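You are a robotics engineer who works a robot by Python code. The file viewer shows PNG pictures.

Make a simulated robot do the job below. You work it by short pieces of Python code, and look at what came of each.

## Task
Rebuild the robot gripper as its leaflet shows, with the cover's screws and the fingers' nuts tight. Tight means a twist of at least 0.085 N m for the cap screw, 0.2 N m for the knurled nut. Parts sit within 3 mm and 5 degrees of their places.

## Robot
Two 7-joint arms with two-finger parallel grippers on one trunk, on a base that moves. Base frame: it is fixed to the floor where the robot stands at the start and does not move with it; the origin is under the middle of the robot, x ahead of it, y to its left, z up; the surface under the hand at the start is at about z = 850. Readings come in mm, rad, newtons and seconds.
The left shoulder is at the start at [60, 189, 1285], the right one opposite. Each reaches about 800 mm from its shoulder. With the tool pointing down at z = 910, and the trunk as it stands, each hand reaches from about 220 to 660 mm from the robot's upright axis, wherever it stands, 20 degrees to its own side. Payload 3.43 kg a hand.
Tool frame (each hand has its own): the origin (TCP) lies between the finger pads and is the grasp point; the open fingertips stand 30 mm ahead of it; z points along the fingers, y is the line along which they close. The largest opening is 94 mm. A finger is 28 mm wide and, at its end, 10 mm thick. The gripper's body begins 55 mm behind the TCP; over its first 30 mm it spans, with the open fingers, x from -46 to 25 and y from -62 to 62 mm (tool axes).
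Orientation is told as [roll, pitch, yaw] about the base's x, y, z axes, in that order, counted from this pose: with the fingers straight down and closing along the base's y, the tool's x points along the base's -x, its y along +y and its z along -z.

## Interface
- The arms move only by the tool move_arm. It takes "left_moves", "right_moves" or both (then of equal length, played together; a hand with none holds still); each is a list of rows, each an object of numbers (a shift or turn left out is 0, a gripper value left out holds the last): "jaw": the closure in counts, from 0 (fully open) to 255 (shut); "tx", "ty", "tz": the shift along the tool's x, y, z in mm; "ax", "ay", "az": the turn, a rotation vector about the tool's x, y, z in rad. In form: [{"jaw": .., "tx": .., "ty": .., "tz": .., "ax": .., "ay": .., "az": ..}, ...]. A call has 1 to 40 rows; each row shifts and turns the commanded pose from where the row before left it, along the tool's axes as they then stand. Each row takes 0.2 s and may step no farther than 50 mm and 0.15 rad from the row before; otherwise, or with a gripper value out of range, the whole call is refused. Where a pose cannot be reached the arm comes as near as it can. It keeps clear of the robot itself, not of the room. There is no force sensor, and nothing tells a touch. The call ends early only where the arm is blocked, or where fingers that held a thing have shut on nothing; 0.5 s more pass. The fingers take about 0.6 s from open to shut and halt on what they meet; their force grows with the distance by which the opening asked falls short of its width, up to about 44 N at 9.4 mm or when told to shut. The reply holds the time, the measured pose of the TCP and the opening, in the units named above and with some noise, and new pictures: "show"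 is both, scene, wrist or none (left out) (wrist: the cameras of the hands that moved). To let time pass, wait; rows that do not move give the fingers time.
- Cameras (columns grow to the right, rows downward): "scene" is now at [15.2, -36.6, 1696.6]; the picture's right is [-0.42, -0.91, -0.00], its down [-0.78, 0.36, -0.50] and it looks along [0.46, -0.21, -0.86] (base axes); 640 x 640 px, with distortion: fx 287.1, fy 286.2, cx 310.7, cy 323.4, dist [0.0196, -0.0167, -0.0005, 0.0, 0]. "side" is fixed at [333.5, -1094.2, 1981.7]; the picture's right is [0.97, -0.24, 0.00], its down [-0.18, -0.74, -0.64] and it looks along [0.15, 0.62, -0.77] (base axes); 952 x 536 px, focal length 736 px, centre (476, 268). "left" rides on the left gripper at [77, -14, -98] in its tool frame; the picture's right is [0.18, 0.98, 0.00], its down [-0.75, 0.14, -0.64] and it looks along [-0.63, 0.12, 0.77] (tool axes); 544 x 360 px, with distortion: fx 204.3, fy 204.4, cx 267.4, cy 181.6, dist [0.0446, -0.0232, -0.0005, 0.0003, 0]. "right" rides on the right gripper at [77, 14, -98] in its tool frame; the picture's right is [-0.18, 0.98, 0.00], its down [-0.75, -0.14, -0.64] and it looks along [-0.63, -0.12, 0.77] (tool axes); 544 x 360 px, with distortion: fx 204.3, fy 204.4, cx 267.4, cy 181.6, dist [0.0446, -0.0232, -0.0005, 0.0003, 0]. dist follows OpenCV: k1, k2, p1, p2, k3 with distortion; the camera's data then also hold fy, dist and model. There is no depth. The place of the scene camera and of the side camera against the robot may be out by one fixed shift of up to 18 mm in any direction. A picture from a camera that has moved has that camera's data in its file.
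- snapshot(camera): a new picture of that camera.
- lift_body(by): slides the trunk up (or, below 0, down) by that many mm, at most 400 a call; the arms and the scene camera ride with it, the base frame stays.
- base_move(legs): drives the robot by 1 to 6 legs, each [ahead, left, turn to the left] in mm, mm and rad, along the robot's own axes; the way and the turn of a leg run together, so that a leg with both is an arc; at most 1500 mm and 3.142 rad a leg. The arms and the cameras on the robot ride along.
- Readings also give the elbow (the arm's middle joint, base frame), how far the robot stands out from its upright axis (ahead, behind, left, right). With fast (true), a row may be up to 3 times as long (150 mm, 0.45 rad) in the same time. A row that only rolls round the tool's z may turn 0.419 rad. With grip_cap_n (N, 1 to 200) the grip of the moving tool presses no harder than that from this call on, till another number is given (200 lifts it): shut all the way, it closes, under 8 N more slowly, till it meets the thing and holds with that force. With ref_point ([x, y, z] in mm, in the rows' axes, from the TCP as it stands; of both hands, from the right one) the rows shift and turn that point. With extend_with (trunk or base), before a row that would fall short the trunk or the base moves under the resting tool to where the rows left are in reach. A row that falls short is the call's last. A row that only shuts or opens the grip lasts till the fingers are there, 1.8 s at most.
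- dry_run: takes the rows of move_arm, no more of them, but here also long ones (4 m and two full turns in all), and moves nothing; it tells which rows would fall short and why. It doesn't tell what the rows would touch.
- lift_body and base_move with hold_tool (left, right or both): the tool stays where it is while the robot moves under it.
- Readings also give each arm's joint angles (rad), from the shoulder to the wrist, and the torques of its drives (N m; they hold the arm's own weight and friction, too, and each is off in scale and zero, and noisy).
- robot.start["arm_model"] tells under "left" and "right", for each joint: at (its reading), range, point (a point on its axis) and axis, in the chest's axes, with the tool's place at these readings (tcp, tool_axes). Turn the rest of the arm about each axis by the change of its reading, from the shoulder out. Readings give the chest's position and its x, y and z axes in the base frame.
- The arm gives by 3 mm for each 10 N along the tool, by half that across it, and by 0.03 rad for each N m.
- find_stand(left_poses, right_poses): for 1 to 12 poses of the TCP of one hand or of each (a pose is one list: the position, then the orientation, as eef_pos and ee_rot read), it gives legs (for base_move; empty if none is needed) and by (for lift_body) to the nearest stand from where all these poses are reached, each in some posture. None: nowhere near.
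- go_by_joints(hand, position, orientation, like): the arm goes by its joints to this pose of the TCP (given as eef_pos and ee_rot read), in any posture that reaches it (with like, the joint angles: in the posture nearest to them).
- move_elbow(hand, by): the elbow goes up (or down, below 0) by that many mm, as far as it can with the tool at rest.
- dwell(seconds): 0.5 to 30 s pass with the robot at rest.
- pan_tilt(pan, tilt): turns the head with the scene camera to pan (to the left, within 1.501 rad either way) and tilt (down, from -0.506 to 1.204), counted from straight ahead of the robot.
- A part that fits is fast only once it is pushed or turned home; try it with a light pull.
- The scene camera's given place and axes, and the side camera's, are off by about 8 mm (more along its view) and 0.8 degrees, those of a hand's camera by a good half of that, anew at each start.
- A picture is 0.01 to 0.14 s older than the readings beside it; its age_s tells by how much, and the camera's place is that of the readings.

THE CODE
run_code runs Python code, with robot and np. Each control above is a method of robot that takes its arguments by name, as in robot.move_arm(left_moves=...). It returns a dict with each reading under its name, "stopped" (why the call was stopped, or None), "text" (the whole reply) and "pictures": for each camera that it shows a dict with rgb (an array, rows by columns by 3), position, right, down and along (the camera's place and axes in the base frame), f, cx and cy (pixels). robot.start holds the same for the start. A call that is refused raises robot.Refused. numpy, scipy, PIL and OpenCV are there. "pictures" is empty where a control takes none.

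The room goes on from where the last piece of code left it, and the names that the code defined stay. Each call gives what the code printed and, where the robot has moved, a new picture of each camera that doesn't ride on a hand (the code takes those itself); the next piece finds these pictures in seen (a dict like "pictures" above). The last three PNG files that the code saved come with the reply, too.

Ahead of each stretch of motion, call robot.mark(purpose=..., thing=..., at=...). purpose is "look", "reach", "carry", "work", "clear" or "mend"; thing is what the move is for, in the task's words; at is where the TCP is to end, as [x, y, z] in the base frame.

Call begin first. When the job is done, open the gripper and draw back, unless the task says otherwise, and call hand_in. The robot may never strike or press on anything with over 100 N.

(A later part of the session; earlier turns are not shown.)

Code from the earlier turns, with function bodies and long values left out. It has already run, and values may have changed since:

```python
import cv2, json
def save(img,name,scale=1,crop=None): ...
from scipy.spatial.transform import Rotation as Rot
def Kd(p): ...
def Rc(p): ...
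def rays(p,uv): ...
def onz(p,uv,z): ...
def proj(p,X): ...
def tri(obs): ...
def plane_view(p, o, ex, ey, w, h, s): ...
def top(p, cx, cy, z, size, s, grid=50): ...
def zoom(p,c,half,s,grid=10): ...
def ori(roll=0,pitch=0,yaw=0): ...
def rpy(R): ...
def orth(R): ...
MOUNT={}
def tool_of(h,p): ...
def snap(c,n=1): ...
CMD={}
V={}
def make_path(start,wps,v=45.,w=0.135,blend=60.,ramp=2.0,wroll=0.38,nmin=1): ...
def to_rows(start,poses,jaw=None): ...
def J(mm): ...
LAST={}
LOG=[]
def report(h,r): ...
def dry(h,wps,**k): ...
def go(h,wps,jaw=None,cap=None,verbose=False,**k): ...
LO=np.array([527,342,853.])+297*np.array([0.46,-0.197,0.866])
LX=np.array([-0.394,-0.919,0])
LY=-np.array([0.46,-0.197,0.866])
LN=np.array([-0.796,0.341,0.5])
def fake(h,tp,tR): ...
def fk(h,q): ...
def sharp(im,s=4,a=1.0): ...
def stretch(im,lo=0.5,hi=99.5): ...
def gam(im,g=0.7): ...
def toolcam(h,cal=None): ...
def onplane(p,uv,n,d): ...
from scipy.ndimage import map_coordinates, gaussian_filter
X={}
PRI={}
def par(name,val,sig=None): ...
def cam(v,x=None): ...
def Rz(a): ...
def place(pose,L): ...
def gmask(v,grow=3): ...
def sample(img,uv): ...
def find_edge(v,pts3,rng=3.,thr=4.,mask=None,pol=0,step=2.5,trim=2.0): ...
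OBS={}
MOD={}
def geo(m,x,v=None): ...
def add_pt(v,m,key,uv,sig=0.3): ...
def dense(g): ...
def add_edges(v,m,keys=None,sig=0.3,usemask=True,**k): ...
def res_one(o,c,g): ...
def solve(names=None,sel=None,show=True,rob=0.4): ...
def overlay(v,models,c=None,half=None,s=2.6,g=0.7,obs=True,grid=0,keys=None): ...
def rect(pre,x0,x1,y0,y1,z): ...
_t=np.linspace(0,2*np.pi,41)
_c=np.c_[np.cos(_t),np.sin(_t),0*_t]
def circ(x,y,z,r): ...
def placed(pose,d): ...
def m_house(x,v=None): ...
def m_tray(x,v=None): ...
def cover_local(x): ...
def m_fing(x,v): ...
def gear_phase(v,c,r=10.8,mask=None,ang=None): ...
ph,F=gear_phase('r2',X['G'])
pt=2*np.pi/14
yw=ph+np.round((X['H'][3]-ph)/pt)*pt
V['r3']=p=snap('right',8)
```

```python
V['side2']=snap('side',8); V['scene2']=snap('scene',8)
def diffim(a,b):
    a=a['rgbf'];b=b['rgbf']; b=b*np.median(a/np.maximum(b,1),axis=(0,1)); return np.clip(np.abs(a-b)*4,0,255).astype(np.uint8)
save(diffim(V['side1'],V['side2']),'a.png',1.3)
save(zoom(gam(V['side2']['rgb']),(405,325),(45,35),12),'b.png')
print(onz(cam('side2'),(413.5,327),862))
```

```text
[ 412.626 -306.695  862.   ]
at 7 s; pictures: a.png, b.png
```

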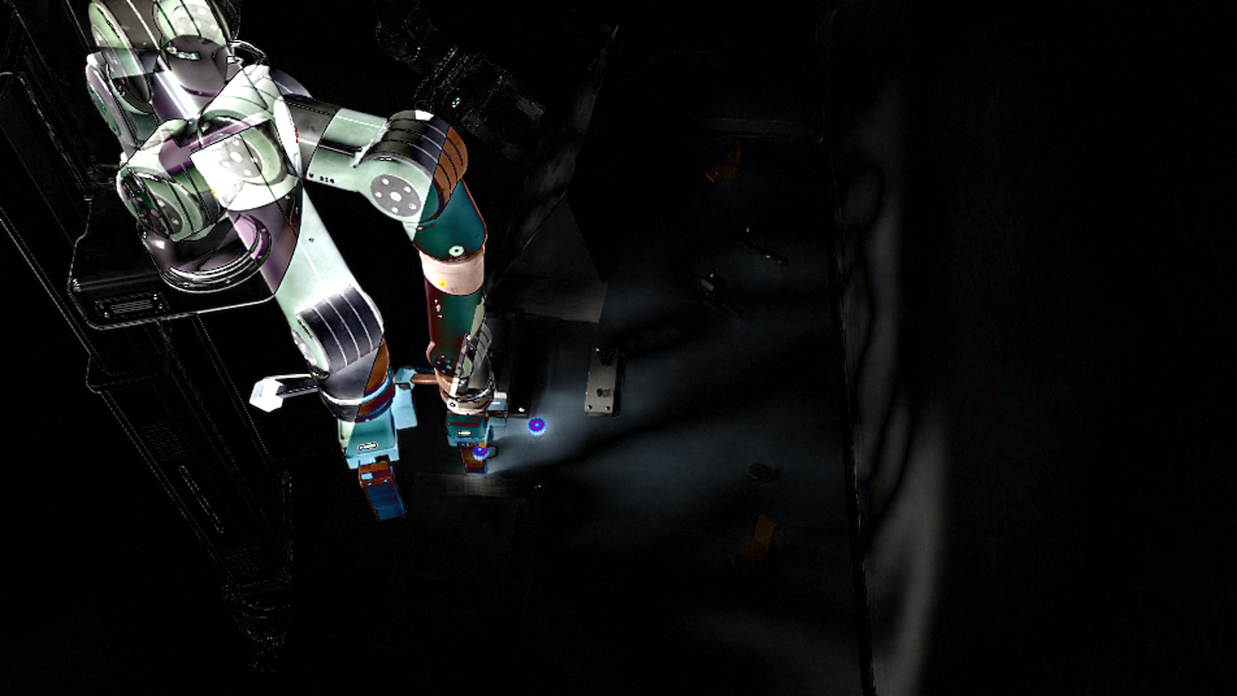

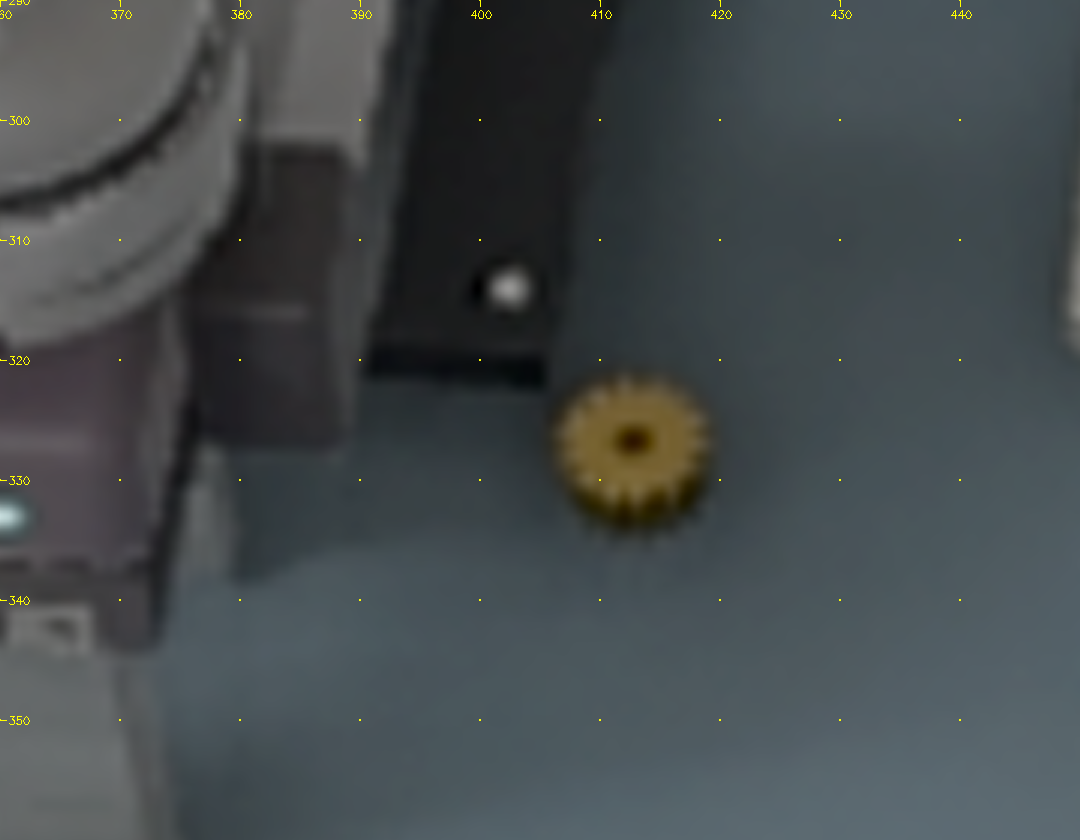

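```python
def Hl(x,y,z=0): return place(X['H'],[x,y,z])
def boxpts(x0,x1,y0,y1,z0,z1,s=6):
    g=np.stack(np.meshgrid(*[np.linspace(a,b,max(2,int(abs(b-a)/s)+1)) for a,b in((x0,x1),(y0,y1),(z0,z1))],indexing='ij'),-1)
    m=np.ones(g.shape[:3],bool); m[1:-1,1:-1,1:-1]=False; return g[m]
def grip_pts(h,gap):
    g=gap/2; L=[]
    for s in(-1,1):
        L+=[boxpts(-14,14,s*g,s*(g+10),3,30,3),boxpts(-15,15,s*g,s*(g+14),-42,3,4),boxpts(-17,17,s*g,s*(g+16),-55,-42)]
    c=MOUNT[h][0]
    L+=[boxpts(-46,25,-62,62,-125,-55,10),boxpts(c[0]-20,c[0]+20,c[1]-18,c[1]+18,c[2]-30,c[2]+12,10),boxpts(-48,48,-48,48,-250,-125,16)]
    return np.vstack(L)
def sdbox(Pn,o,R,lo,hi):
    q=(Pn-o)@R; d=np.maximum(np.array(lo)-q,q-np.array(hi)); return np.linalg.norm(np.maximum(d,0),axis=1)+np.minimum(d.max(1),0)
EXTRA={}
def obstacles():
    H=X['H'];T=X['T']
    O={'housing':(H[:3],Rz(H[3]),[-36,-85,-24],[36,85,0]),'plate':(H[:3],Rz(H[3]),[-61,-76,-62],[61,76,-53]),'tray':(T[:3],Rz(T[3]),[-90,-131,-6],[90,131,0]),
       'leaflet':(LO,np.stack([LX,LY/np.linalg.norm(LY),LN],1),[0,-12,-10],[432,297,8]),'table':(np.zeros(3),np.eye(3),[0,-1000,800],[1100,500,850]),
       'wall':(np.array([1031,222,0.]),Rz(H[3]),[0,-2000,0],[100,2000,2500])}
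    O.update(EXTRA); return O
def clearance(h,wps,gap,start=None,load=None,**k):
    st=start or CMD[h]; k=dict(k); k['v']=k.get('v',45)
    poses=[st]+make_path(st,wps,**k); G=grip_pts(h,gap) if load is None else load
    fine=[]
    for a,b in zip(poses[:-1],poses[1:]):
        rv=Rot.from_matrix(a[1].T@b[1]).as_rotvec()
        for f in(0.25,0.5,0.75,1): fine.append((a[0]+f*(b[0]-a[0]),a[1]@Rot.from_rotvec(f*rv).as_matrix()))
    Pn=np.vstack([G@R.T+p for p,R in fine])
    return {n:round(float(sdbox(Pn,*o).min()),1) for n,o in obstacles().items()}
for k in [k for k in OBS if k[1]=='gear']: del OBS[k]
g=onz(cam('side2'),(412.8,326.7),861.8); X['G'][:3]=g; print(g)
YH=X['H'][3]
wps=[(Hl(25,-140,0),ori(0,0,YH-0.1)),(Hl(78,-132,3),ori(0,0,YH-0.4)),([g[0],g[1],908],ori(0,0,YH-0.7))]
cl=clearance('right',wps,46,v=25);print(cl,dry('right',wps))
if cl['housing']>7:
    robot.mark(purpose='reach',thing='pinion',at=[g[0],g[1],883])
    go('right',wps,v=25,jaw=J(40),verbose=True)
    V['r4']=p=snap('right',8); p['gap']=40
    save(overlay('r4',['gear','fing','house'],obs=False),'a.png')
```

```text
[ 411.51  -305.578  861.8  ]
{'housing': 12.7, 'plate': 26.9, 'tray': 6.7, 'leaflet': 126.5, 'table': 7.6, 'wall': 345.9} every row is in reach
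right t=9.4 at [ 412.  -305.7  908.2] rpy [-0.001  0.002 -1.02 ] err [ 0.52 -0.11  0.19] rot [0.001 0.002 0.001] gap 40.1 stopped=None
  q [0.323, 0.949, 0.422, 1.613, 0.014, 0.159, 0.684] tau [-1.48, -10.88, -5.72, -0.32, 0.23, 0.06, 0.06]
at 9 s; pictures: scene, side, a.png
```

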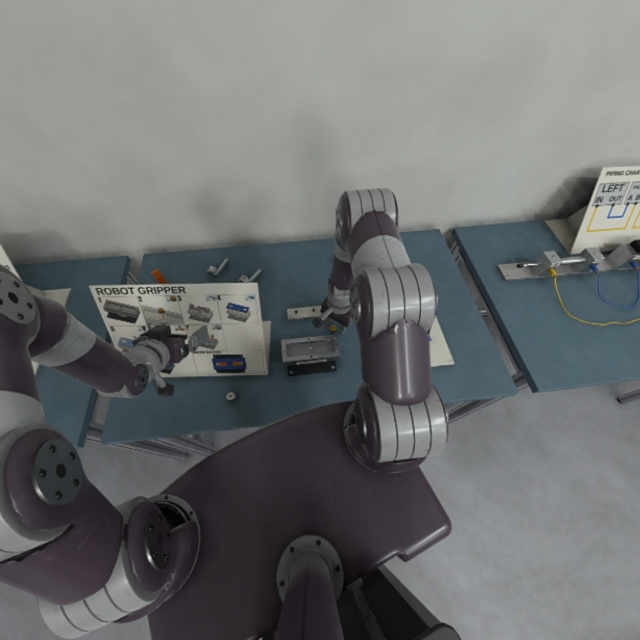

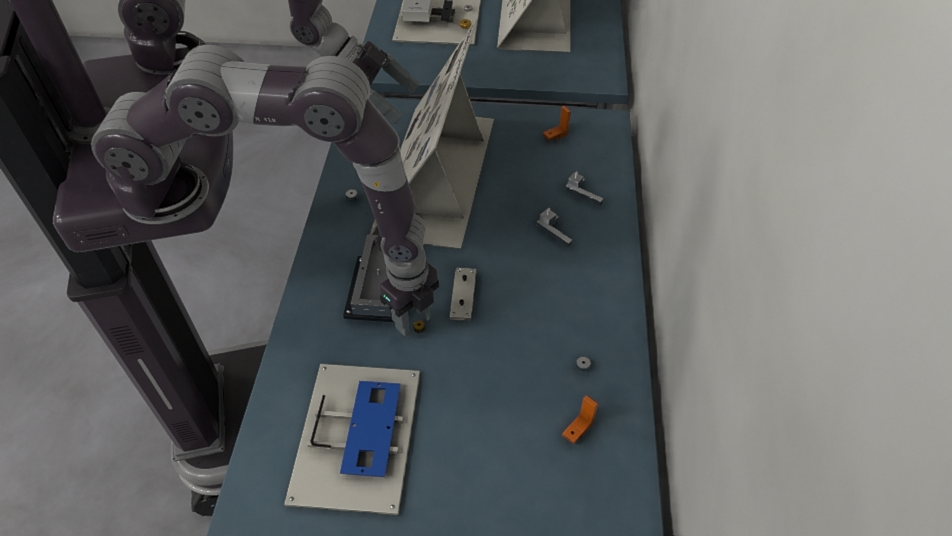

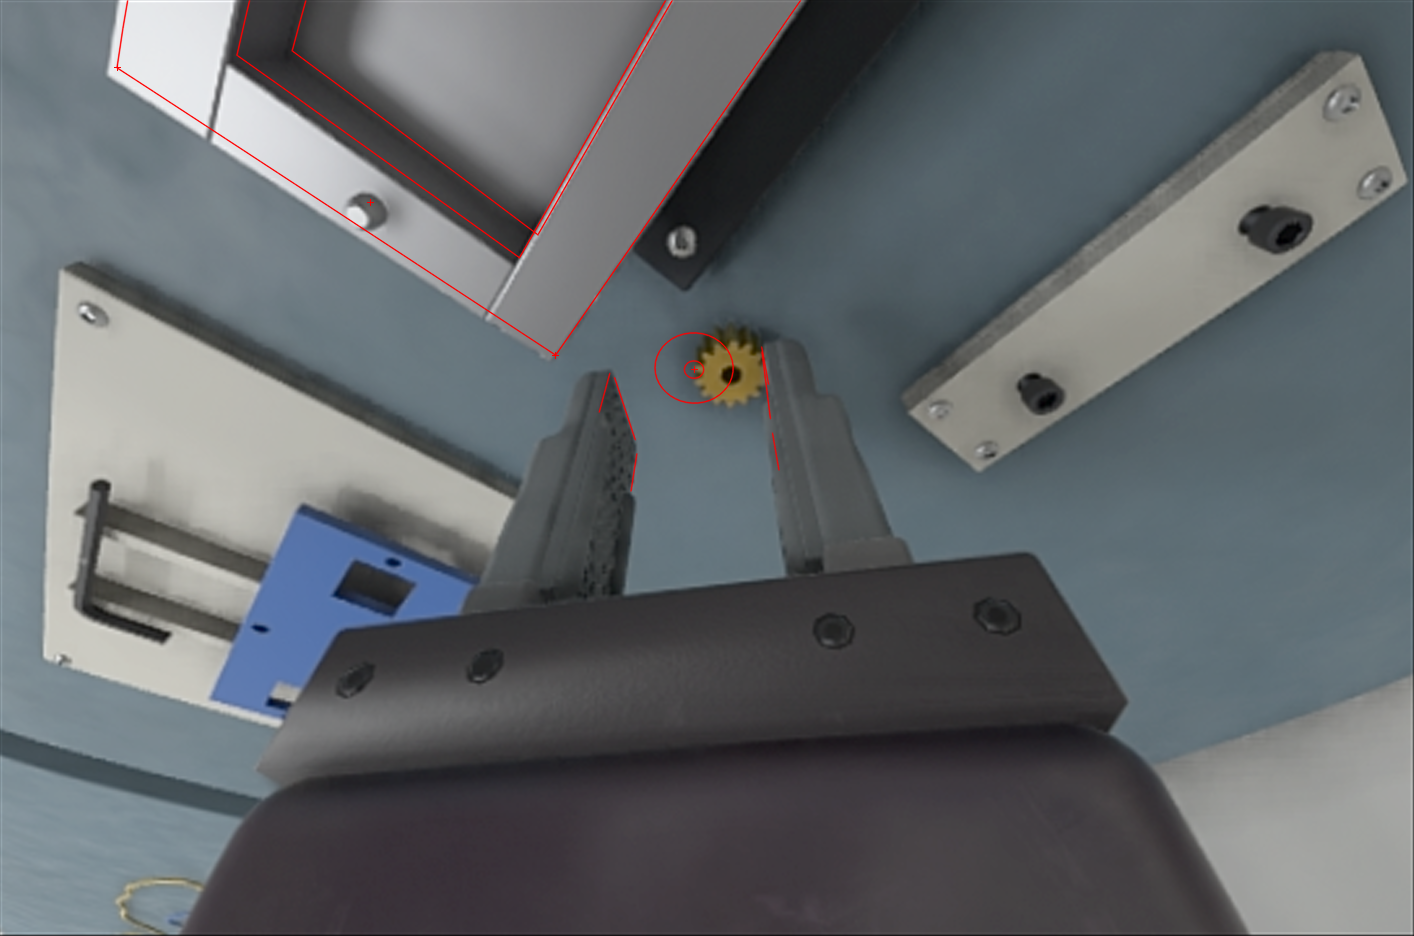

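```python
V['side3']=snap('side',8)
for k in [k for k in OBS if OBS[k]['t']=='p']: del OBS[k]
X['G'][:3]=onz(cam('r4'),(281.3,144.3),861.8)
for it,rg in enumerate([6,2.5,1.3]):
    add_edges('r4','house',['oR','oF','oN','iR','iN'],rng=rg)
    add_edges('r3','house',['oR','oN','oF','iF'],rng=min(rg,4))
    add_edges('r3','cover',['oF','h','wlN','wrN','wlL','wrL'],rng=min(rg,2.5))
    add_edges('r4','cover',['oN','hN','hL','wlL'],rng=min(rg,2.5))
    add_edges('r4','tray',['oN'],rng=min(rg,2.5))
    add_edges('r4','gear',['h'],rng=1.3); add_edges('side3','gear',['h'],rng=1.3)
    add_edges('r4','fing',['tipm','farm'],usemask=False,rng=1.5,sig=0.4)
    for k in [('r2','fing','farp'),('r2','fing','tipp'),('right0','fing','farp')]: OBS.pop(k,None)
    rr=solve(show=it==2)
print([(k,round(float(np.median(a)),2)) for k,a in rr.items() if np.median(np.abs(a))>0.35])
save(overlay('r4',['gear','fing','house','cover','tray']),'a.png');save(overlay('r3',['fing','house','cover','tray']),'b.png')
print(gear_phase('r4',X['G'],mask=gmask('r4',1)))
```

```text
C [ 303.6384 -492.9665  871.7769   -0.3228] +- [0.183 0.183 0.699 0.001]
Cd [35.8142 84.9297 12.0044 47.4486 74.025  28.8214  2.8058 78.8366  2.3897] +- [0.145 0.229 0.118 0.366 0.222 0.109 0.082 0.148 0.079]
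Fd [12.8973 30.0447  0.8078] +- [0.398 0.393 0.175]
G [ 421.742  -301.1707  862.7172    2.1758] +- [0.212 0.279 0.812 0.76 ]
Gd [ 3.1149 12.     12.    ] +- [0.104 2.    2.   ]
H [ 366.2039 -193.6171  913.3735   -0.3232] +- [0.265 0.191 0.69  0.001]
Hd [ 35.9743  85.0679  21.9582  72.6227  28.9583   2.8979  78.5      3.     -13.49    -2.    ] +- [0.09  0.084 0.077 0.085 0.092 0.063 3.    3.    0.163 3.   ]
T [ 276.5275 -491.6361  855.78     -0.3221] +- [0.242 0.237 0.783 0.002]
Td [ 90.2989 130.6225] +- [0.243 0.277]
left [ 2.404   1.5004  0.478  -0.0037 -0.0014 -0.0024] +- [0.599 0.286 0.696 0.001 0.002 0.002]
right [ 3.558   2.838  -2.9476  0.0063  0.0083  0.0093] +- [0.339 0.129 0.69  0.001 0.001 0.001]
side [-3.6319  6.7825 -3.9552 -0.0018  0.0041 -0.0031] +- [5.327 5.038 2.258 0.004 0.004 0.003]
median |res| {'right0': 0.14, 'r2': 0.13, 'side0': 0.16, 'left0': 0.18, 'lf1': 0.06, 'r4': 0.13, 'r3': 0.22, 'side3': 0.24}
[(('right0', 'house', 'oL'), -0.41), (('right0', 'cover', 'wrN'), -0.4), (('right0', 'cover', 'hL'), 0.3), (('right0', 'cover', 'hR'), -0.25), (('side0', 'house', 'oR'), -0.41), (('side0', 'cover', 'hL'), -0.09), (('left0', 'house', 'fR'), 0.62), (('right0', 'fing', 'farm'), 0.78), (('r2', 'fing', 'farm'), 0.57), (('r3', 'house', 'oN'), 1.41), (('r3', 'house', 'oF'), 0.4), (('r3', 'cover', 'hN'), -0.32), (('r3', 'cover', 'hF'), -0.6), (('r3', 'cover', 'hL'), -0.33), (('r4', 'cover', 'wlL'), 1.05), (('r4', 'cover', 'hN'), 0.22), (('r4', 'fing', 'farm'), 0.47)]
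(np.float64(0.13137030669088118), {10: np.float64(0.2), 11: np.float64(0.5), 12: np.float64(1.2), 13: np.float64(1.4), 14: np.float64(4.4), 15: np.float64(0.9), 16: np.float64(1.3), 17: np.float64(0.3), 18: np.float64(0.2), 19: np.float64(0.2)})
at 9 s; pictures: a.png, b.png
```

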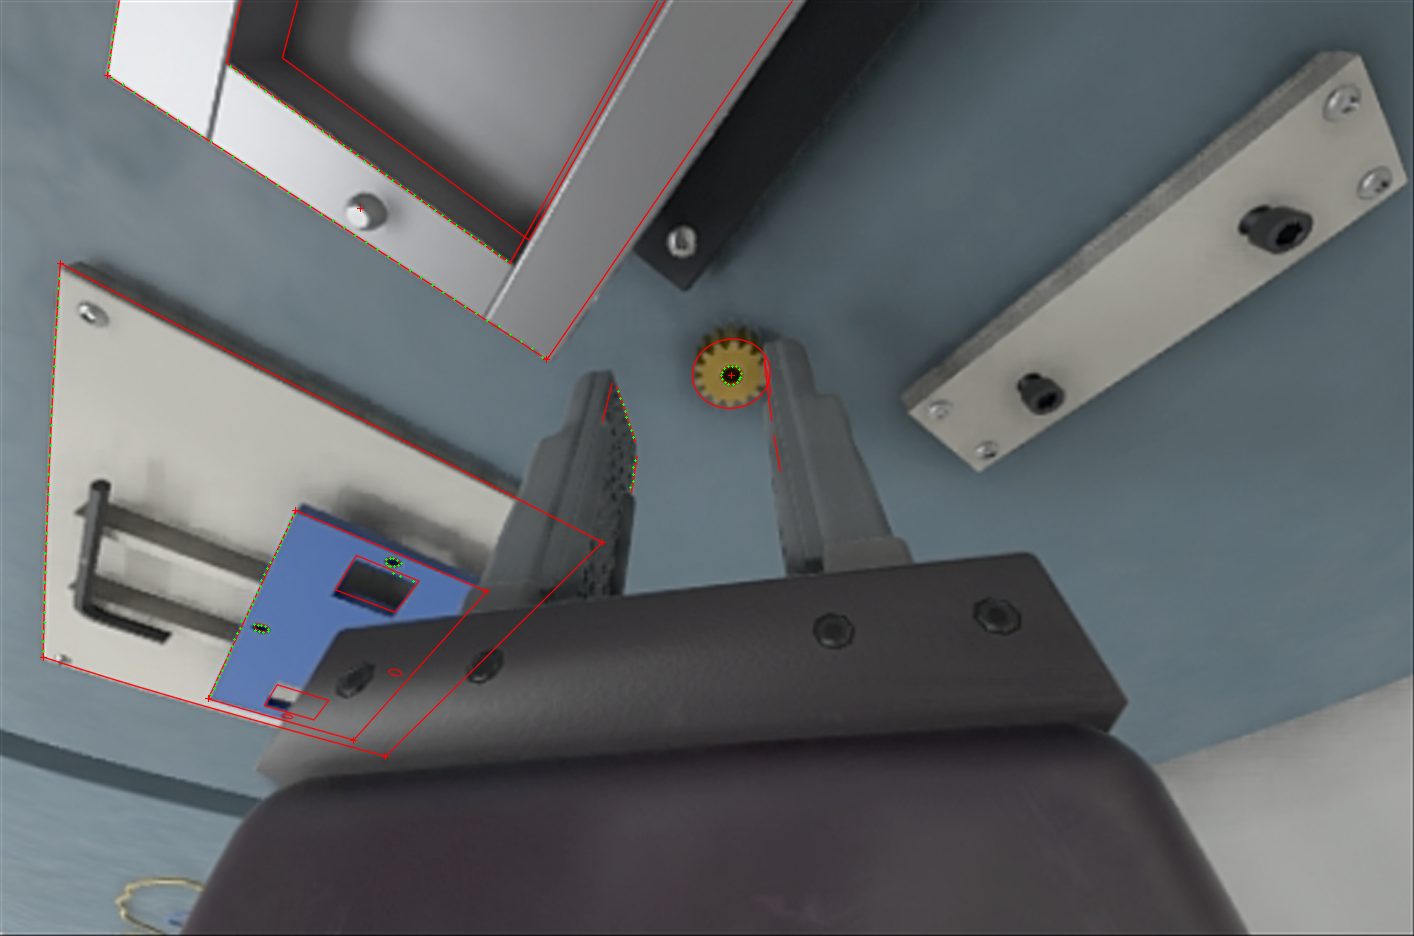

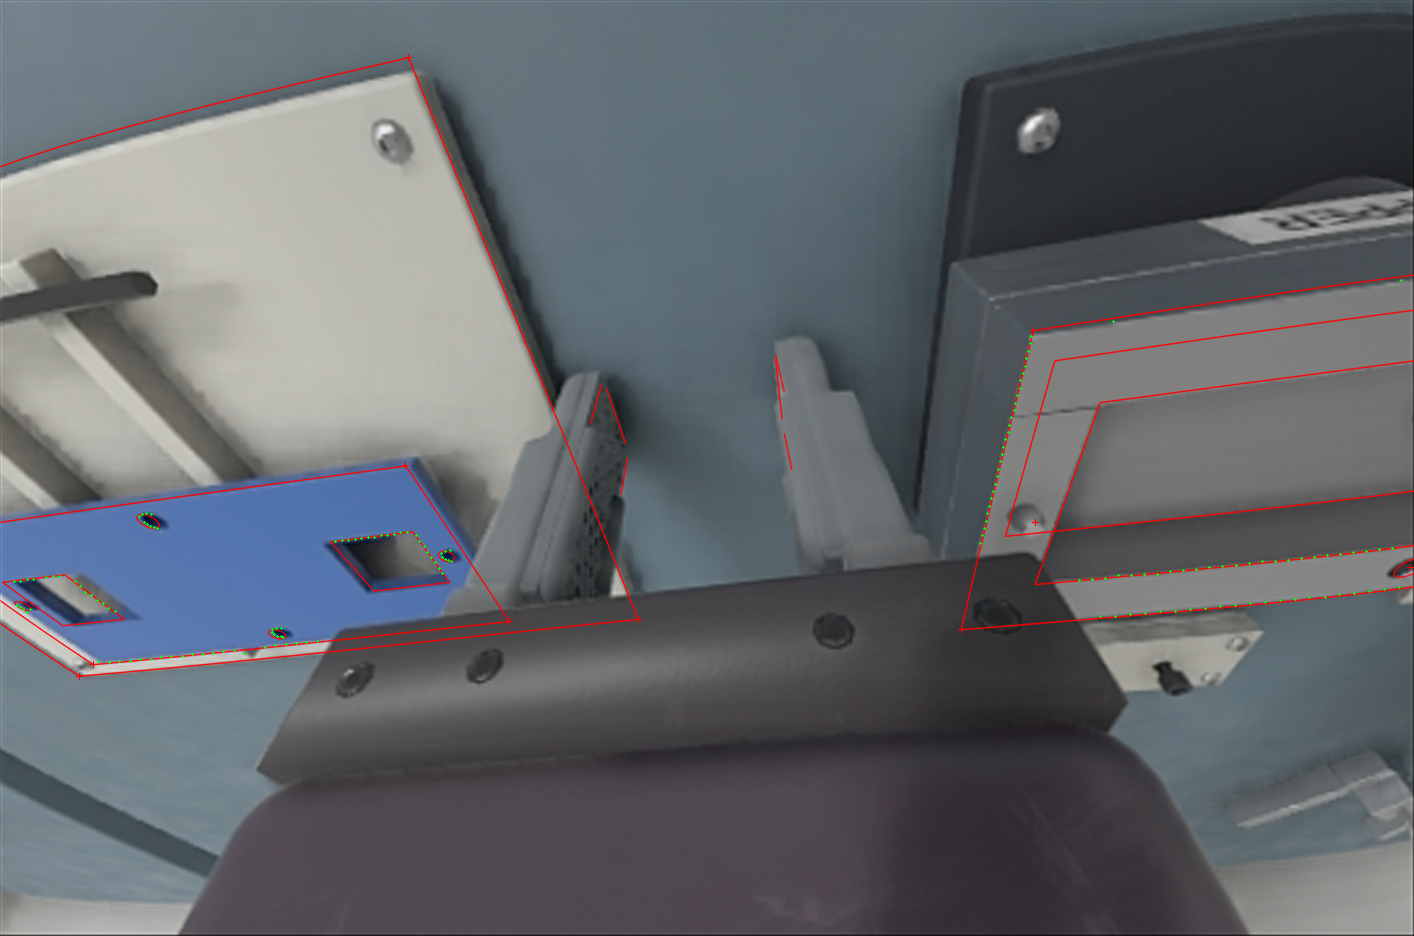

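```python
V['lf2']=snap('left',6)
def shift(a,b,box):
    x0,y0,x1,y1=box; A=a['rgbf'].mean(2)[y0:y1,x0:x1];B=b['rgbf'].mean(2)[y0:y1,x0:x1]
    w=np.eye(2,3,dtype=np.float32); cv2.findTransformECC(A,B,w,cv2.MOTION_TRANSLATION,(3,100,1e-6),None,3); return w[:,2]
for a,b,box,pt3 in [('right0','right1',(230,40,340,120),[250,-480,870]),('lf1','lf2',(200,20,400,110),LO+200*LX+150*LY)]:
    print(V[a]['tp'],V[b]['tp'],rpy(V[a]['tR'])*1000,rpy(V[b]['tR'])*1000,'seen',shift(V[a],V[b],box),'pred',proj(cam(b),pt3)-proj(cam(a),pt3))
r=LAST['r']; print(r['text']); print(V['r4']['tp'],V['lf2']['tp'])
for v in ['scene0','scene1','scene2']: print(V[v]['position'],V[v]['along'])
for l in LOG:
    p,R,_,_=fk(l[0],l[4]); print(l[0],l[3][0]-p,Rot.from_matrix(l[3][1]@R.T).as_rotvec())
```

```text
[ 227.962 -505.049 1142.163] [ 229.81  -505.665 1140.488] [ 1.263  0.254 -0.949] [0.644 0.034 0.938] seen [-0.33  -0.281] pred [ 0.346 -0.973]
[ 465.679  109.911 1075.422] [ 465.998  109.855 1075.565] [   5.835 -880.508 -504.076] [   5.423 -880.88  -503.374] seen [-0.074 -0.461] pred [ 0.084 -0.424]
t: 9.4
left_eef_pos: [464.8, 107.9, 1075.8]
left_ee_rot: [0.004, -0.881, -0.501]
left_finger_gap: 93.8
left_joint angles: [-0.016, 0.457, 0.588, 2.082, -0.489, -0.869, 0.005]
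left_joint torques: [0.3, -11.07, -6.88, -1.71, -0.03, -0.92, -0.03]
left_elbow: [284.3, 183.1, 1475.8]
right_eef_pos: [411.4, -305.7, 907.8]
right_ee_rot: [0.0, 0.003, -1.022]
right_finger_gap: 40.1
right_joint angles: [0.323, 0.949, 0.422, 1.613, 0.014, 0.159, 0.684]
right_joint torques: [-1.48, -10.88, -5.72, -0.32, 0.23, 0.06, 0.06]
right_elbow: [337.3, -282.0, 1374.4]
right joints allow a turn about the tool's z of: [2.269, -3.665]
trunk travel left (down, up): [-857.0, 133.0]
robot x, y, heading: [-1.1, -1.7, 0.004]
stands out: [519.0, 230.0, 255.0, 354.0]
chest position: [1.6, -0.6, 1285.1]
chest axes: [[1.0, 0.0, -0.0018], [0.0, 1.0, 0.0005], [0.0018, -0.0005, 1.0]]
head pan, tilt: [-0.436, 1.04]
[ 412.028 -305.688  908.192] [ 465.998  109.855 1075.565]
[  15.2  -36.6 1696.6] [ 0.458 -0.212 -0.863]
[  15.6  -36.  1694.8] [ 0.458 -0.213 -0.863]
[  16.3  -35.2 1696.9] [ 0.457 -0.213 -0.864]
left [   3.896   -1.566 1281.913] [ 0.004 -0.001  0.   ]
right [   3.379   -1.414 1281.604] [-0.     0.     0.002]
right [   3.881   -1.224 1281.817] [ 0.    -0.001  0.004]
right [   3.531   -1.651 1283.735] [-0.     0.002  0.   ]
at 9 s; pictures: none, as the robot has not moved
```

```python
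def tool(v,x=None):
    x=x or X; p=V[v]; e=x.get('e_'+v,np.zeros(6))
    return p['tp']+e[:3],cv2.Rodrigues(e[3:6])[0]@p['tR']
def cam(v,x=None):
    x=x or X; p=dict(V[v]); c=p['cam']; cal=x[c]
    if c in MOUNT:
        tp,tR=tool(v,x); t,Rm=MOUNT[c]; R=tR@cv2.Rodrigues(cal[3:6])[0]@Rm; pos=tp+tR@(t+cal[:3])
    else:
        R=orth(Rc(p)); pos=p['position']+R@cal[:3]; R=R@cv2.Rodrigues(cal[3:6])[0]
    p.update(position=pos,right=R[:,0],down=R[:,1],along=R[:,2]); return p
ESIG=[.6,.6,.6,.0015,.0015,.0015]
def view(name,h,gap,n=8):
    V[name]=p=snap(h,n); p['gap']=gap; p['cmd']=CMD[h]; p['eef']=np.array(LAST['r'][h+'_eef_pos']); p['eer']=np.array(LAST['r'][h+'_ee_rot']); par('e_'+name,np.zeros(6),ESIG); return name
for v in ['right0','left0','lf1','r2','r3','r4']: par('e_'+v,np.zeros(6),ESIG)
def m_fing(x,v):
    a,zt,dg=x['Fd']; g=V[v]['gap']/2+dg; d={}
    for s,n in((-1,'m'),(1,'p')):
        d['tip'+n]=[[a-3,s*g,zt],[-a+3,s*g,zt]]; d['far'+n]=[[-a,s*g,zt-3],[-a,s*g,zt-20]]; d['near'+n]=[[a,s*g,zt-3],[a,s*g,zt-22]]
    tp,tR=tool(v,x)
    return {k:np.array(q)@tR.T+tp for k,q in d.items()}
MOD['fing']=(m_fing,['Fd'],True)
def deps(k): return set([V[k[0]]['cam']]+MOD[k[1]][1]+(['e_'+k[0]] if 'e_'+k[0] in X else []))
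def solve(names=None,sel=None,show=True,rob=0.4):
    keys=[k for k in OBS if sel is None or sel(k)]
    dep={k:deps(k) for k in keys}
    if names is None: names=sorted(set().union(*dep.values()))
    keys=[k for k in keys if dep[k]&set(names)]
    idx=np.r_[0,np.cumsum([len(X[n]) for n in names])]
    def unpack(z):
        x=dict(X); x.update({n:z[idx[i]:idx[i+1]] for i,n in enumerate(names)}); return x
    def rs(x,ks):
        C={};G={};out={}
        for k in ks:
            v,m,key=k; gk=(m,v if len(MOD[m])>2 else None)
            if v not in C: C[v]=cam(v,x)
            if gk not in G: G[gk]=geo(m,x,v)
            out[k]=res_one(OBS[k],C[v],G[gk][key])
        return out
    z=np.concatenate([X[n] for n in names])
    for it in range(14):
        r0=rs(unpack(z),keys); off=dict(zip(keys,np.r_[0,np.cumsum([len(r0[k]) for k in keys])])); r=np.concatenate([r0[k] for k in keys])
        sg=np.concatenate([np.full(len(r0[k]),OBS[k]['sig']) for k in keys])
        rb=np.concatenate([np.full(len(r0[k]),max(rob,2*OBS[k]['sig']) if OBS[k]['t']=='p' else rob) for k in keys])*max(1,8/2**it)
        w=1/np.sqrt(1+(r/rb)**2)/sg
        if it in(0,1,2,4,7,11):
            Jm=np.zeros((len(r),len(z)))
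            for i,n in enumerate(names):
                ks=[k for k in keys if n in dep[k]]
                for j in range(idx[i],idx[i+1]):
                    z2=z.copy(); z2[j]+=1e-5; r1=rs(unpack(z2),ks)
                    for k in ks: Jm[off[k]:off[k]+len(r0[k]),j]=np.clip((r1[k]-r0[k])/1e-5,-3000,3000)
        A=(Jm*w[:,None]).T@(Jm*w[:,None]); b=(Jm*w[:,None]).T@(r*w)
        for i,n in enumerate(names):
            s=slice(idx[i],idx[i+1])
            if n in PRI: A[s,s]+=np.diag(1/PRI[n][1]**2); b[s]+=(z[s]-PRI[n][0])/PRI[n][1]**2
            else: A[s,s]+=np.eye(idx[i+1]-idx[i])*1e-4
        z=z-np.linalg.solve(A,b)
    X.update({n:v.copy() for n,v in unpack(z).items()}); sd=np.sqrt(np.diag(np.linalg.inv(A)))
    r0=rs(X,keys)
    if show:
        for i,n in enumerate(names):
            if show is True or n in show: print(n,np.array2string(X[n],precision=4),'+-',np.array2string(sd[idx[i]:idx[i+1]],precision=3))
        by={}
        for k in keys: by.setdefault(k[0],[]).append(r0[k])
        print('median |res|',{v:round(float(np.median(np.abs(np.concatenate(a)))),2) for v,a in by.items()})
        print('bad',[(k,round(float(np.median(a)),2)) for k,a in r0.items() if np.median(np.abs(a))>0.5])
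    return r0
for it,rg in enumerate([2.5,1.3]):
    add_edges('r4','house',['oR','oF','oN','iR','iN'],rng=rg)
    add_edges('r3','house',['oR','oN','oF','iF'],rng=rg)
    add_edges('r3','cover',['oF','h','wlN','wrN','wlL','wrL'],rng=1.3)
    add_edges('r4','cover',['oN','hN','hL','wlL'],rng=1.3)
    add_edges('right0','fing',['nearm'],usemask=False,rng=2,sig=0.4)
    solve(show=it==1)
save(np.hstack([overlay('right0',['fing'],(200,180),(40,50),9,obs=True),overlay('right0',['fing'],(345,160),(40,50),9)]),'a.png')
save(overlay('r4',['gear','fing'],(270,160),(60,50),9),'b.png')
```

```text
C [ 306.2508 -493.6186  871.771    -0.3186] +- [0.506 0.492 0.87  0.003]
Cd [35.9748 84.7589 12.0656 49.7928 72.7777 28.945   2.9357 79.0873  2.6209] +- [0.163 0.281 0.118 0.384 0.237 0.11  0.071 0.195 0.077]
Fd [13.7013 30.0083  0.5344] +- [0.174 0.393 0.187]
G [ 422.9985 -301.804   861.9986    3.5799] +- [0.541 0.466 0.963 0.874]
Gd [ 3.0744 12.     12.    ] +- [0.102 2.    2.   ]
H [ 367.8598 -194.4086  912.6789   -0.3195] +- [0.6   0.371 0.843 0.002]
Hd [ 36.036   84.9689  22.0263  72.5768  29.0031   2.8988  78.5      3.     -13.582   -2.    ] +- [0.09  0.152 0.082 0.137 0.101 0.063 3.    3.    0.164 3.   ]
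T [ 279.5349 -492.4943  856.0161   -0.32  ] +- [0.545 0.53  0.965 0.003]
Td [ 89.952  130.0787] +- [0.301 0.364]
e_left0 [ 0.1455  0.0079 -0.0082 -0.0001 -0.0001  0.0002] +- [0.559 0.544 0.572 0.001 0.001 0.001]
e_lf1 [ 0.  0.  0.  0. -0.  0.] +- [0.6   0.6   0.6   0.002 0.002 0.002]
e_r2 [ 0.015  -0.1062 -0.0645  0.0002 -0.     -0.0014] +- [0.328 0.318 0.326 0.001 0.001 0.001]
e_r3 [-0.7103 -0.4634  1.0562 -0.0004 -0.0004 -0.0003] +- [0.343 0.315 0.356 0.001 0.001 0.001]
e_r4 [ 0.3338  0.751  -0.5508  0.0012 -0.0004  0.0002] +- [0.408 0.375 0.381 0.001 0.001 0.001]
e_right0 [ 0.2125 -0.1735 -0.4253 -0.0015  0.0001  0.0008] +- [0.504 0.49  0.496 0.001 0.001 0.001]
left [ 1.0171  1.739   1.1679 -0.0016 -0.0007 -0.0032] +- [0.623 0.425 0.741 0.002 0.003 0.002]
right [ 2.3187  2.6986 -1.7833  0.0076  0.0031  0.0057] +- [0.418 0.265 0.746 0.001 0.001 0.002]
side [ 2.8643  6.335  -1.4664 -0.0025  0.0006 -0.0042] +- [5.597 4.718 2.772 0.003 0.004 0.003]
median |res| {'right0': 0.12, 'r2': 0.11, 'side0': 0.14, 'left0': 0.15, 'lf1': 0.09, 'r4': 0.18, 'r3': 0.12, 'side3': 0.13}
bad [(('side0', 'cover', 'hL'), -0.11)]
at 9 s; pictures: a.png, b.png
```

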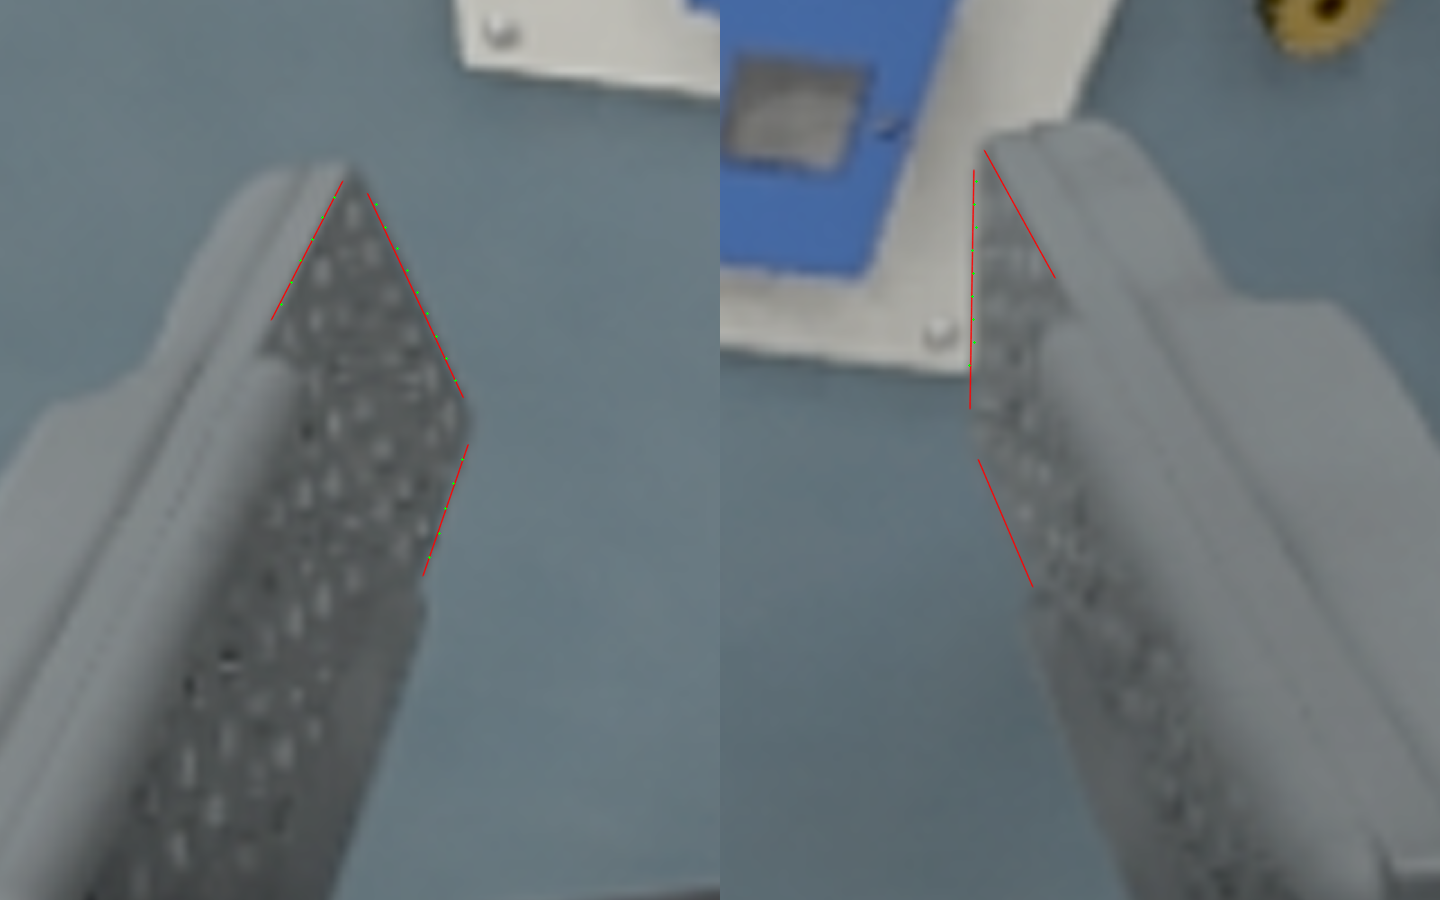

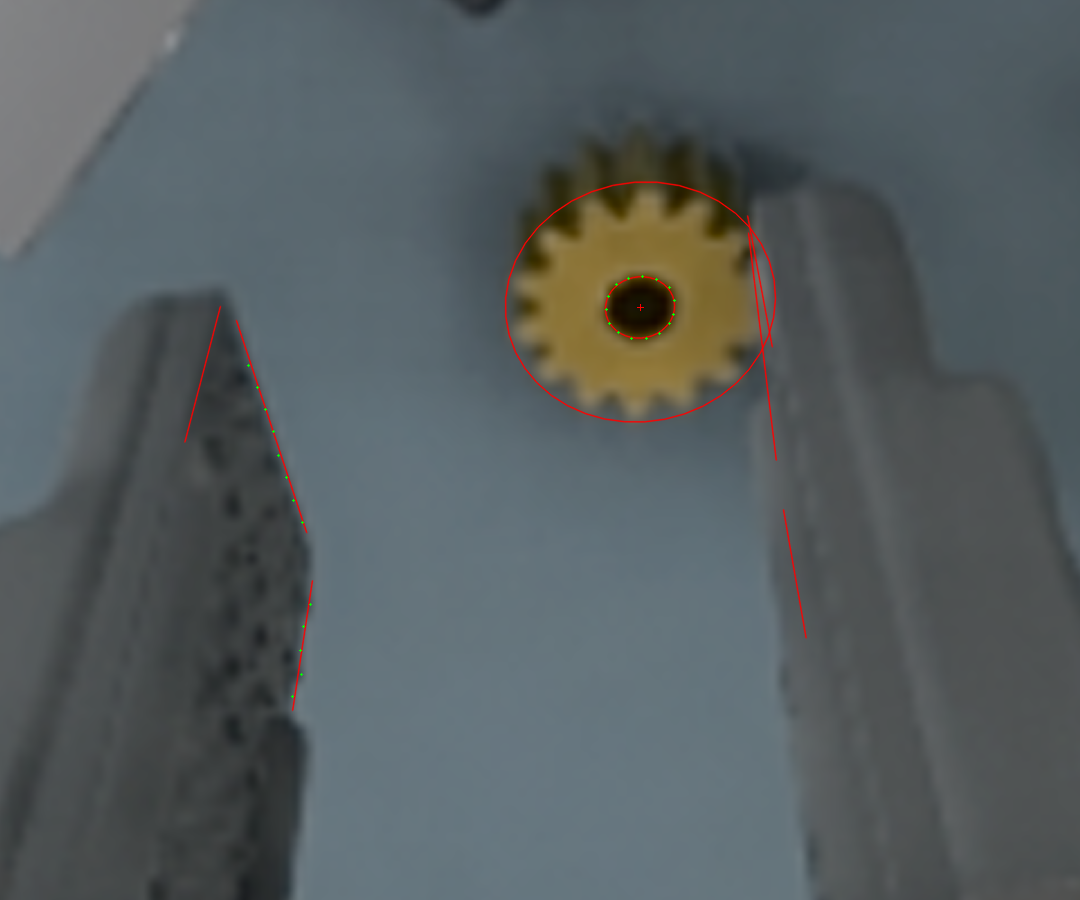

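```python
ph,_=gear_phase('r4',X['G'],mask=gmask('r4',1)); yw=ph-2*pt; g=X['G'].copy()
R=ori(0,0,yw)
wps=[([g[0],g[1],901],R),([g[0],g[1],883.5],R)]
print(clearance('right',wps,40,v=10,blend=5))
go('right',wps,v=10,blend=5,verbose=True)
v=view('r5','right',40); print(V[v]['eef'])
save(overlay(v,['gear','fing','house'],obs=False),'a.png')
```

```text
{'housing': 20.6, 'plate': 21.0, 'tray': 60.2, 'leaflet': 126.8, 'table': 3.5, 'wall': 344.6}
right t=10.9 at [ 423.5 -301.8  883.4] rpy [ 0.     0.    -0.763] err [ 0.53 -0.02 -0.13] rot [ 0.     0.    -0.001] gap 40.1 stopped=None
  q [0.304, 1.038, 0.414, 1.524, 0.002, 0.166, 0.457] tau [-1.53, -11.45, -5.27, -0.43, 0.29, -0.09, 0.1]
[ 422.4 -301.6  882.6]
at 11 s; pictures: scene, side, a.png
```

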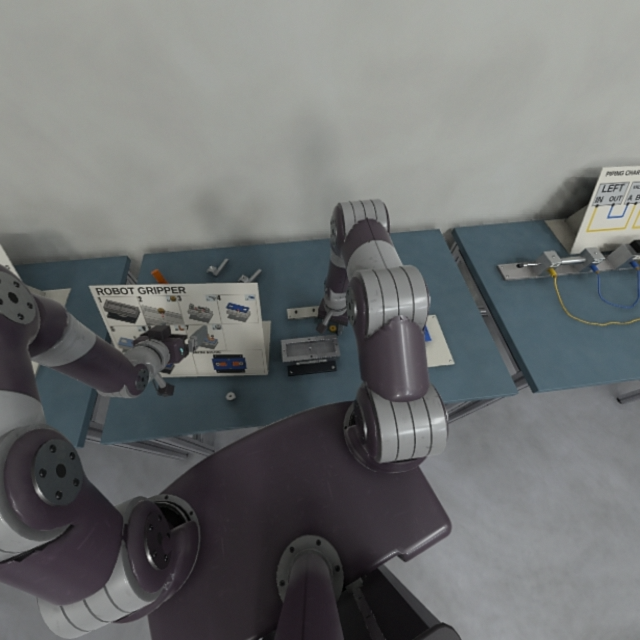

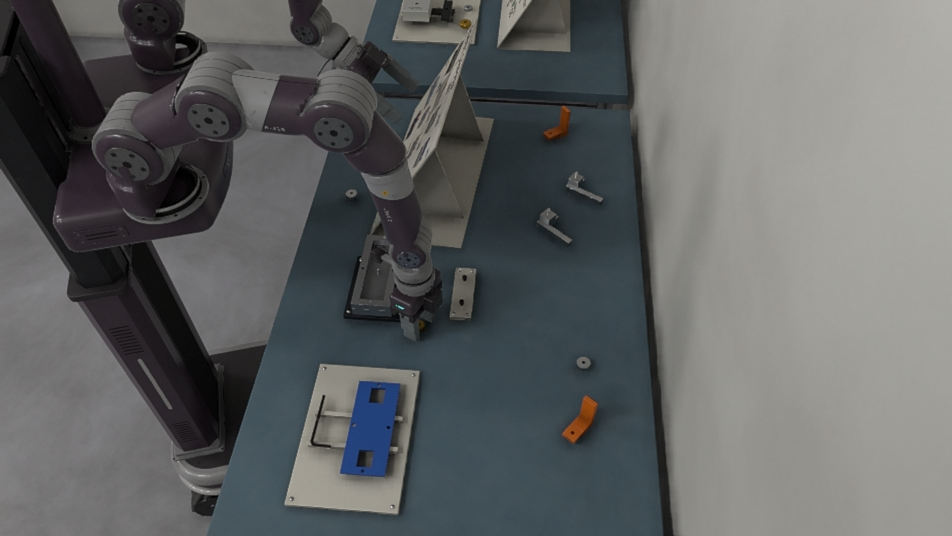

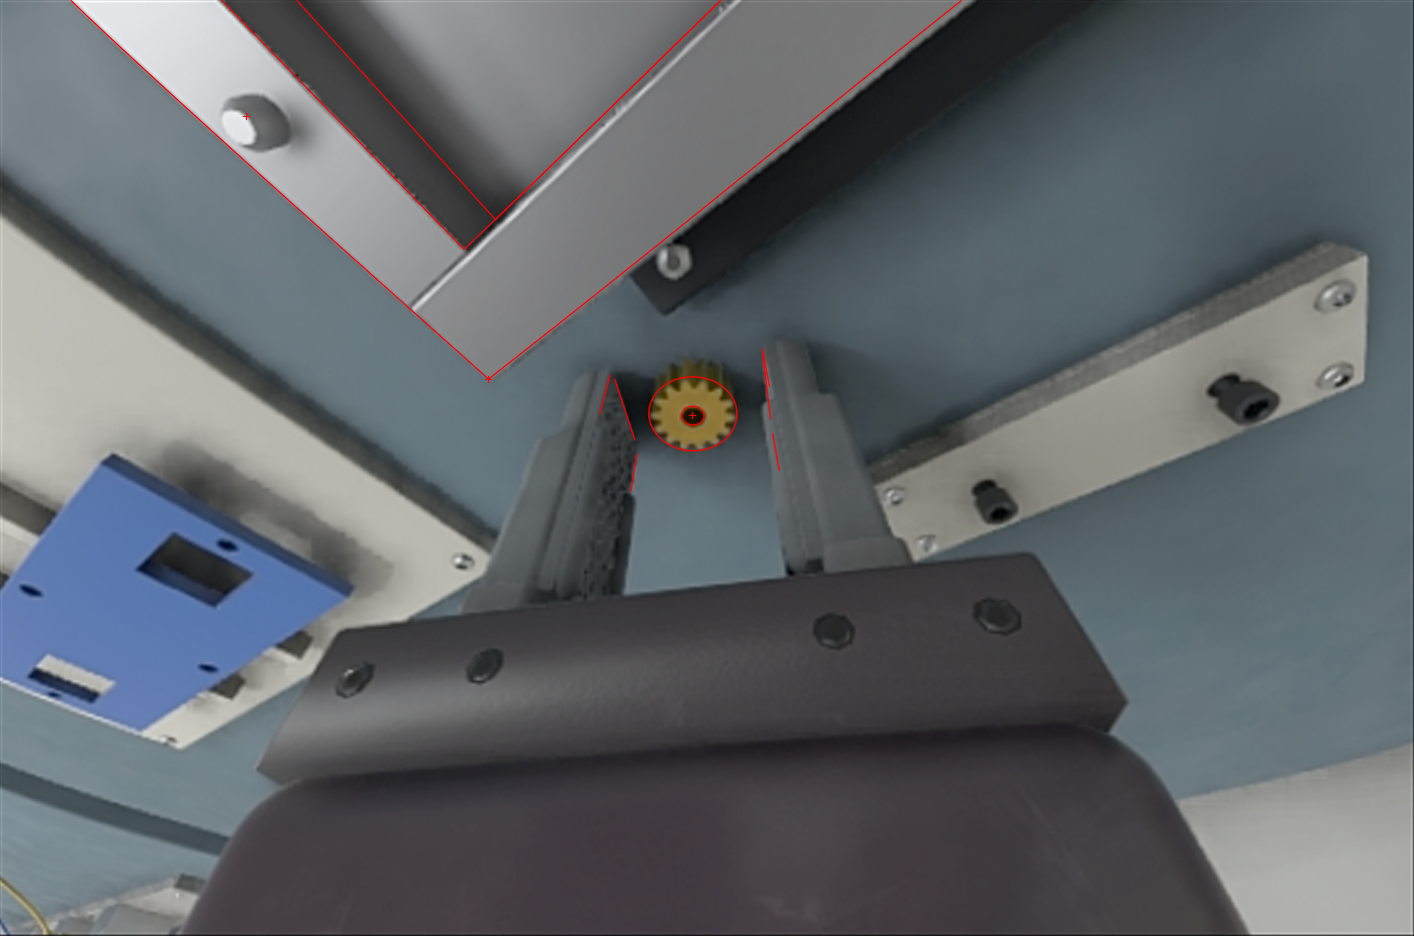

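```python
def grip(h,jaw,cap=None):
    kw={} if cap is None else {'grip_cap_n':cap}
    r=robot.move_arm(**{h+'_moves':[{'jaw':jaw}]},**kw); report(h,r); return r[h+'_finger_gap']
gp=grip('right',255,25)
view('r6','right',gp)
if 18<gp<25:
    YH=X['H'][3]; tgt=Hl(0,0,38.5); p0=CMD['right'][0]
    robot.mark(purpose='carry',thing='pinion',at=Hl(0,0,20).tolist())
    wps=[([p0[0],p0[1],975],ori(0,0,-0.65)),(Hl(0,0,62),ori(0,0,YH)),(tgt,ori(0,0,YH),10)]
    print(clearance('right',wps,gp,v=35,blend=[35,12]))
    go('right',wps,v=35,blend=[35,12],verbose=True)
    v=view('r7','right',LAST['r']['right_finger_gap'])
    save(overlay(v,['fing','house'],obs=False),'a.png')
```

```text
right t=12.6 at [ 423.4 -301.8  883.5] rpy [ 0.    -0.001 -0.763] err [0.42 0.05 0.04] rot [-0.    -0.    -0.001] gap 18.9 stopped=None
{'housing': 8.5, 'plate': 14.0, 'tray': 71.6, 'leaflet': 58.0, 'table': 6.7, 'wall': 344.7}
right t=15.0 at [ 368.8 -192.6  950.6] rpy [ 0.002 -0.002 -0.317] err [ 0.95  1.83 -0.58] rot [ 0.002 -0.002  0.002] gap 18.9 stopped=None
  q [0.017, 0.695, 0.546, 1.873, 0.07, 0.028, 0.232] tau [-1.57, -9.66, -4.86, -0.08, 0.24, -0.09, 0.09]
at 15 s; pictures: scene, side, a.png
```

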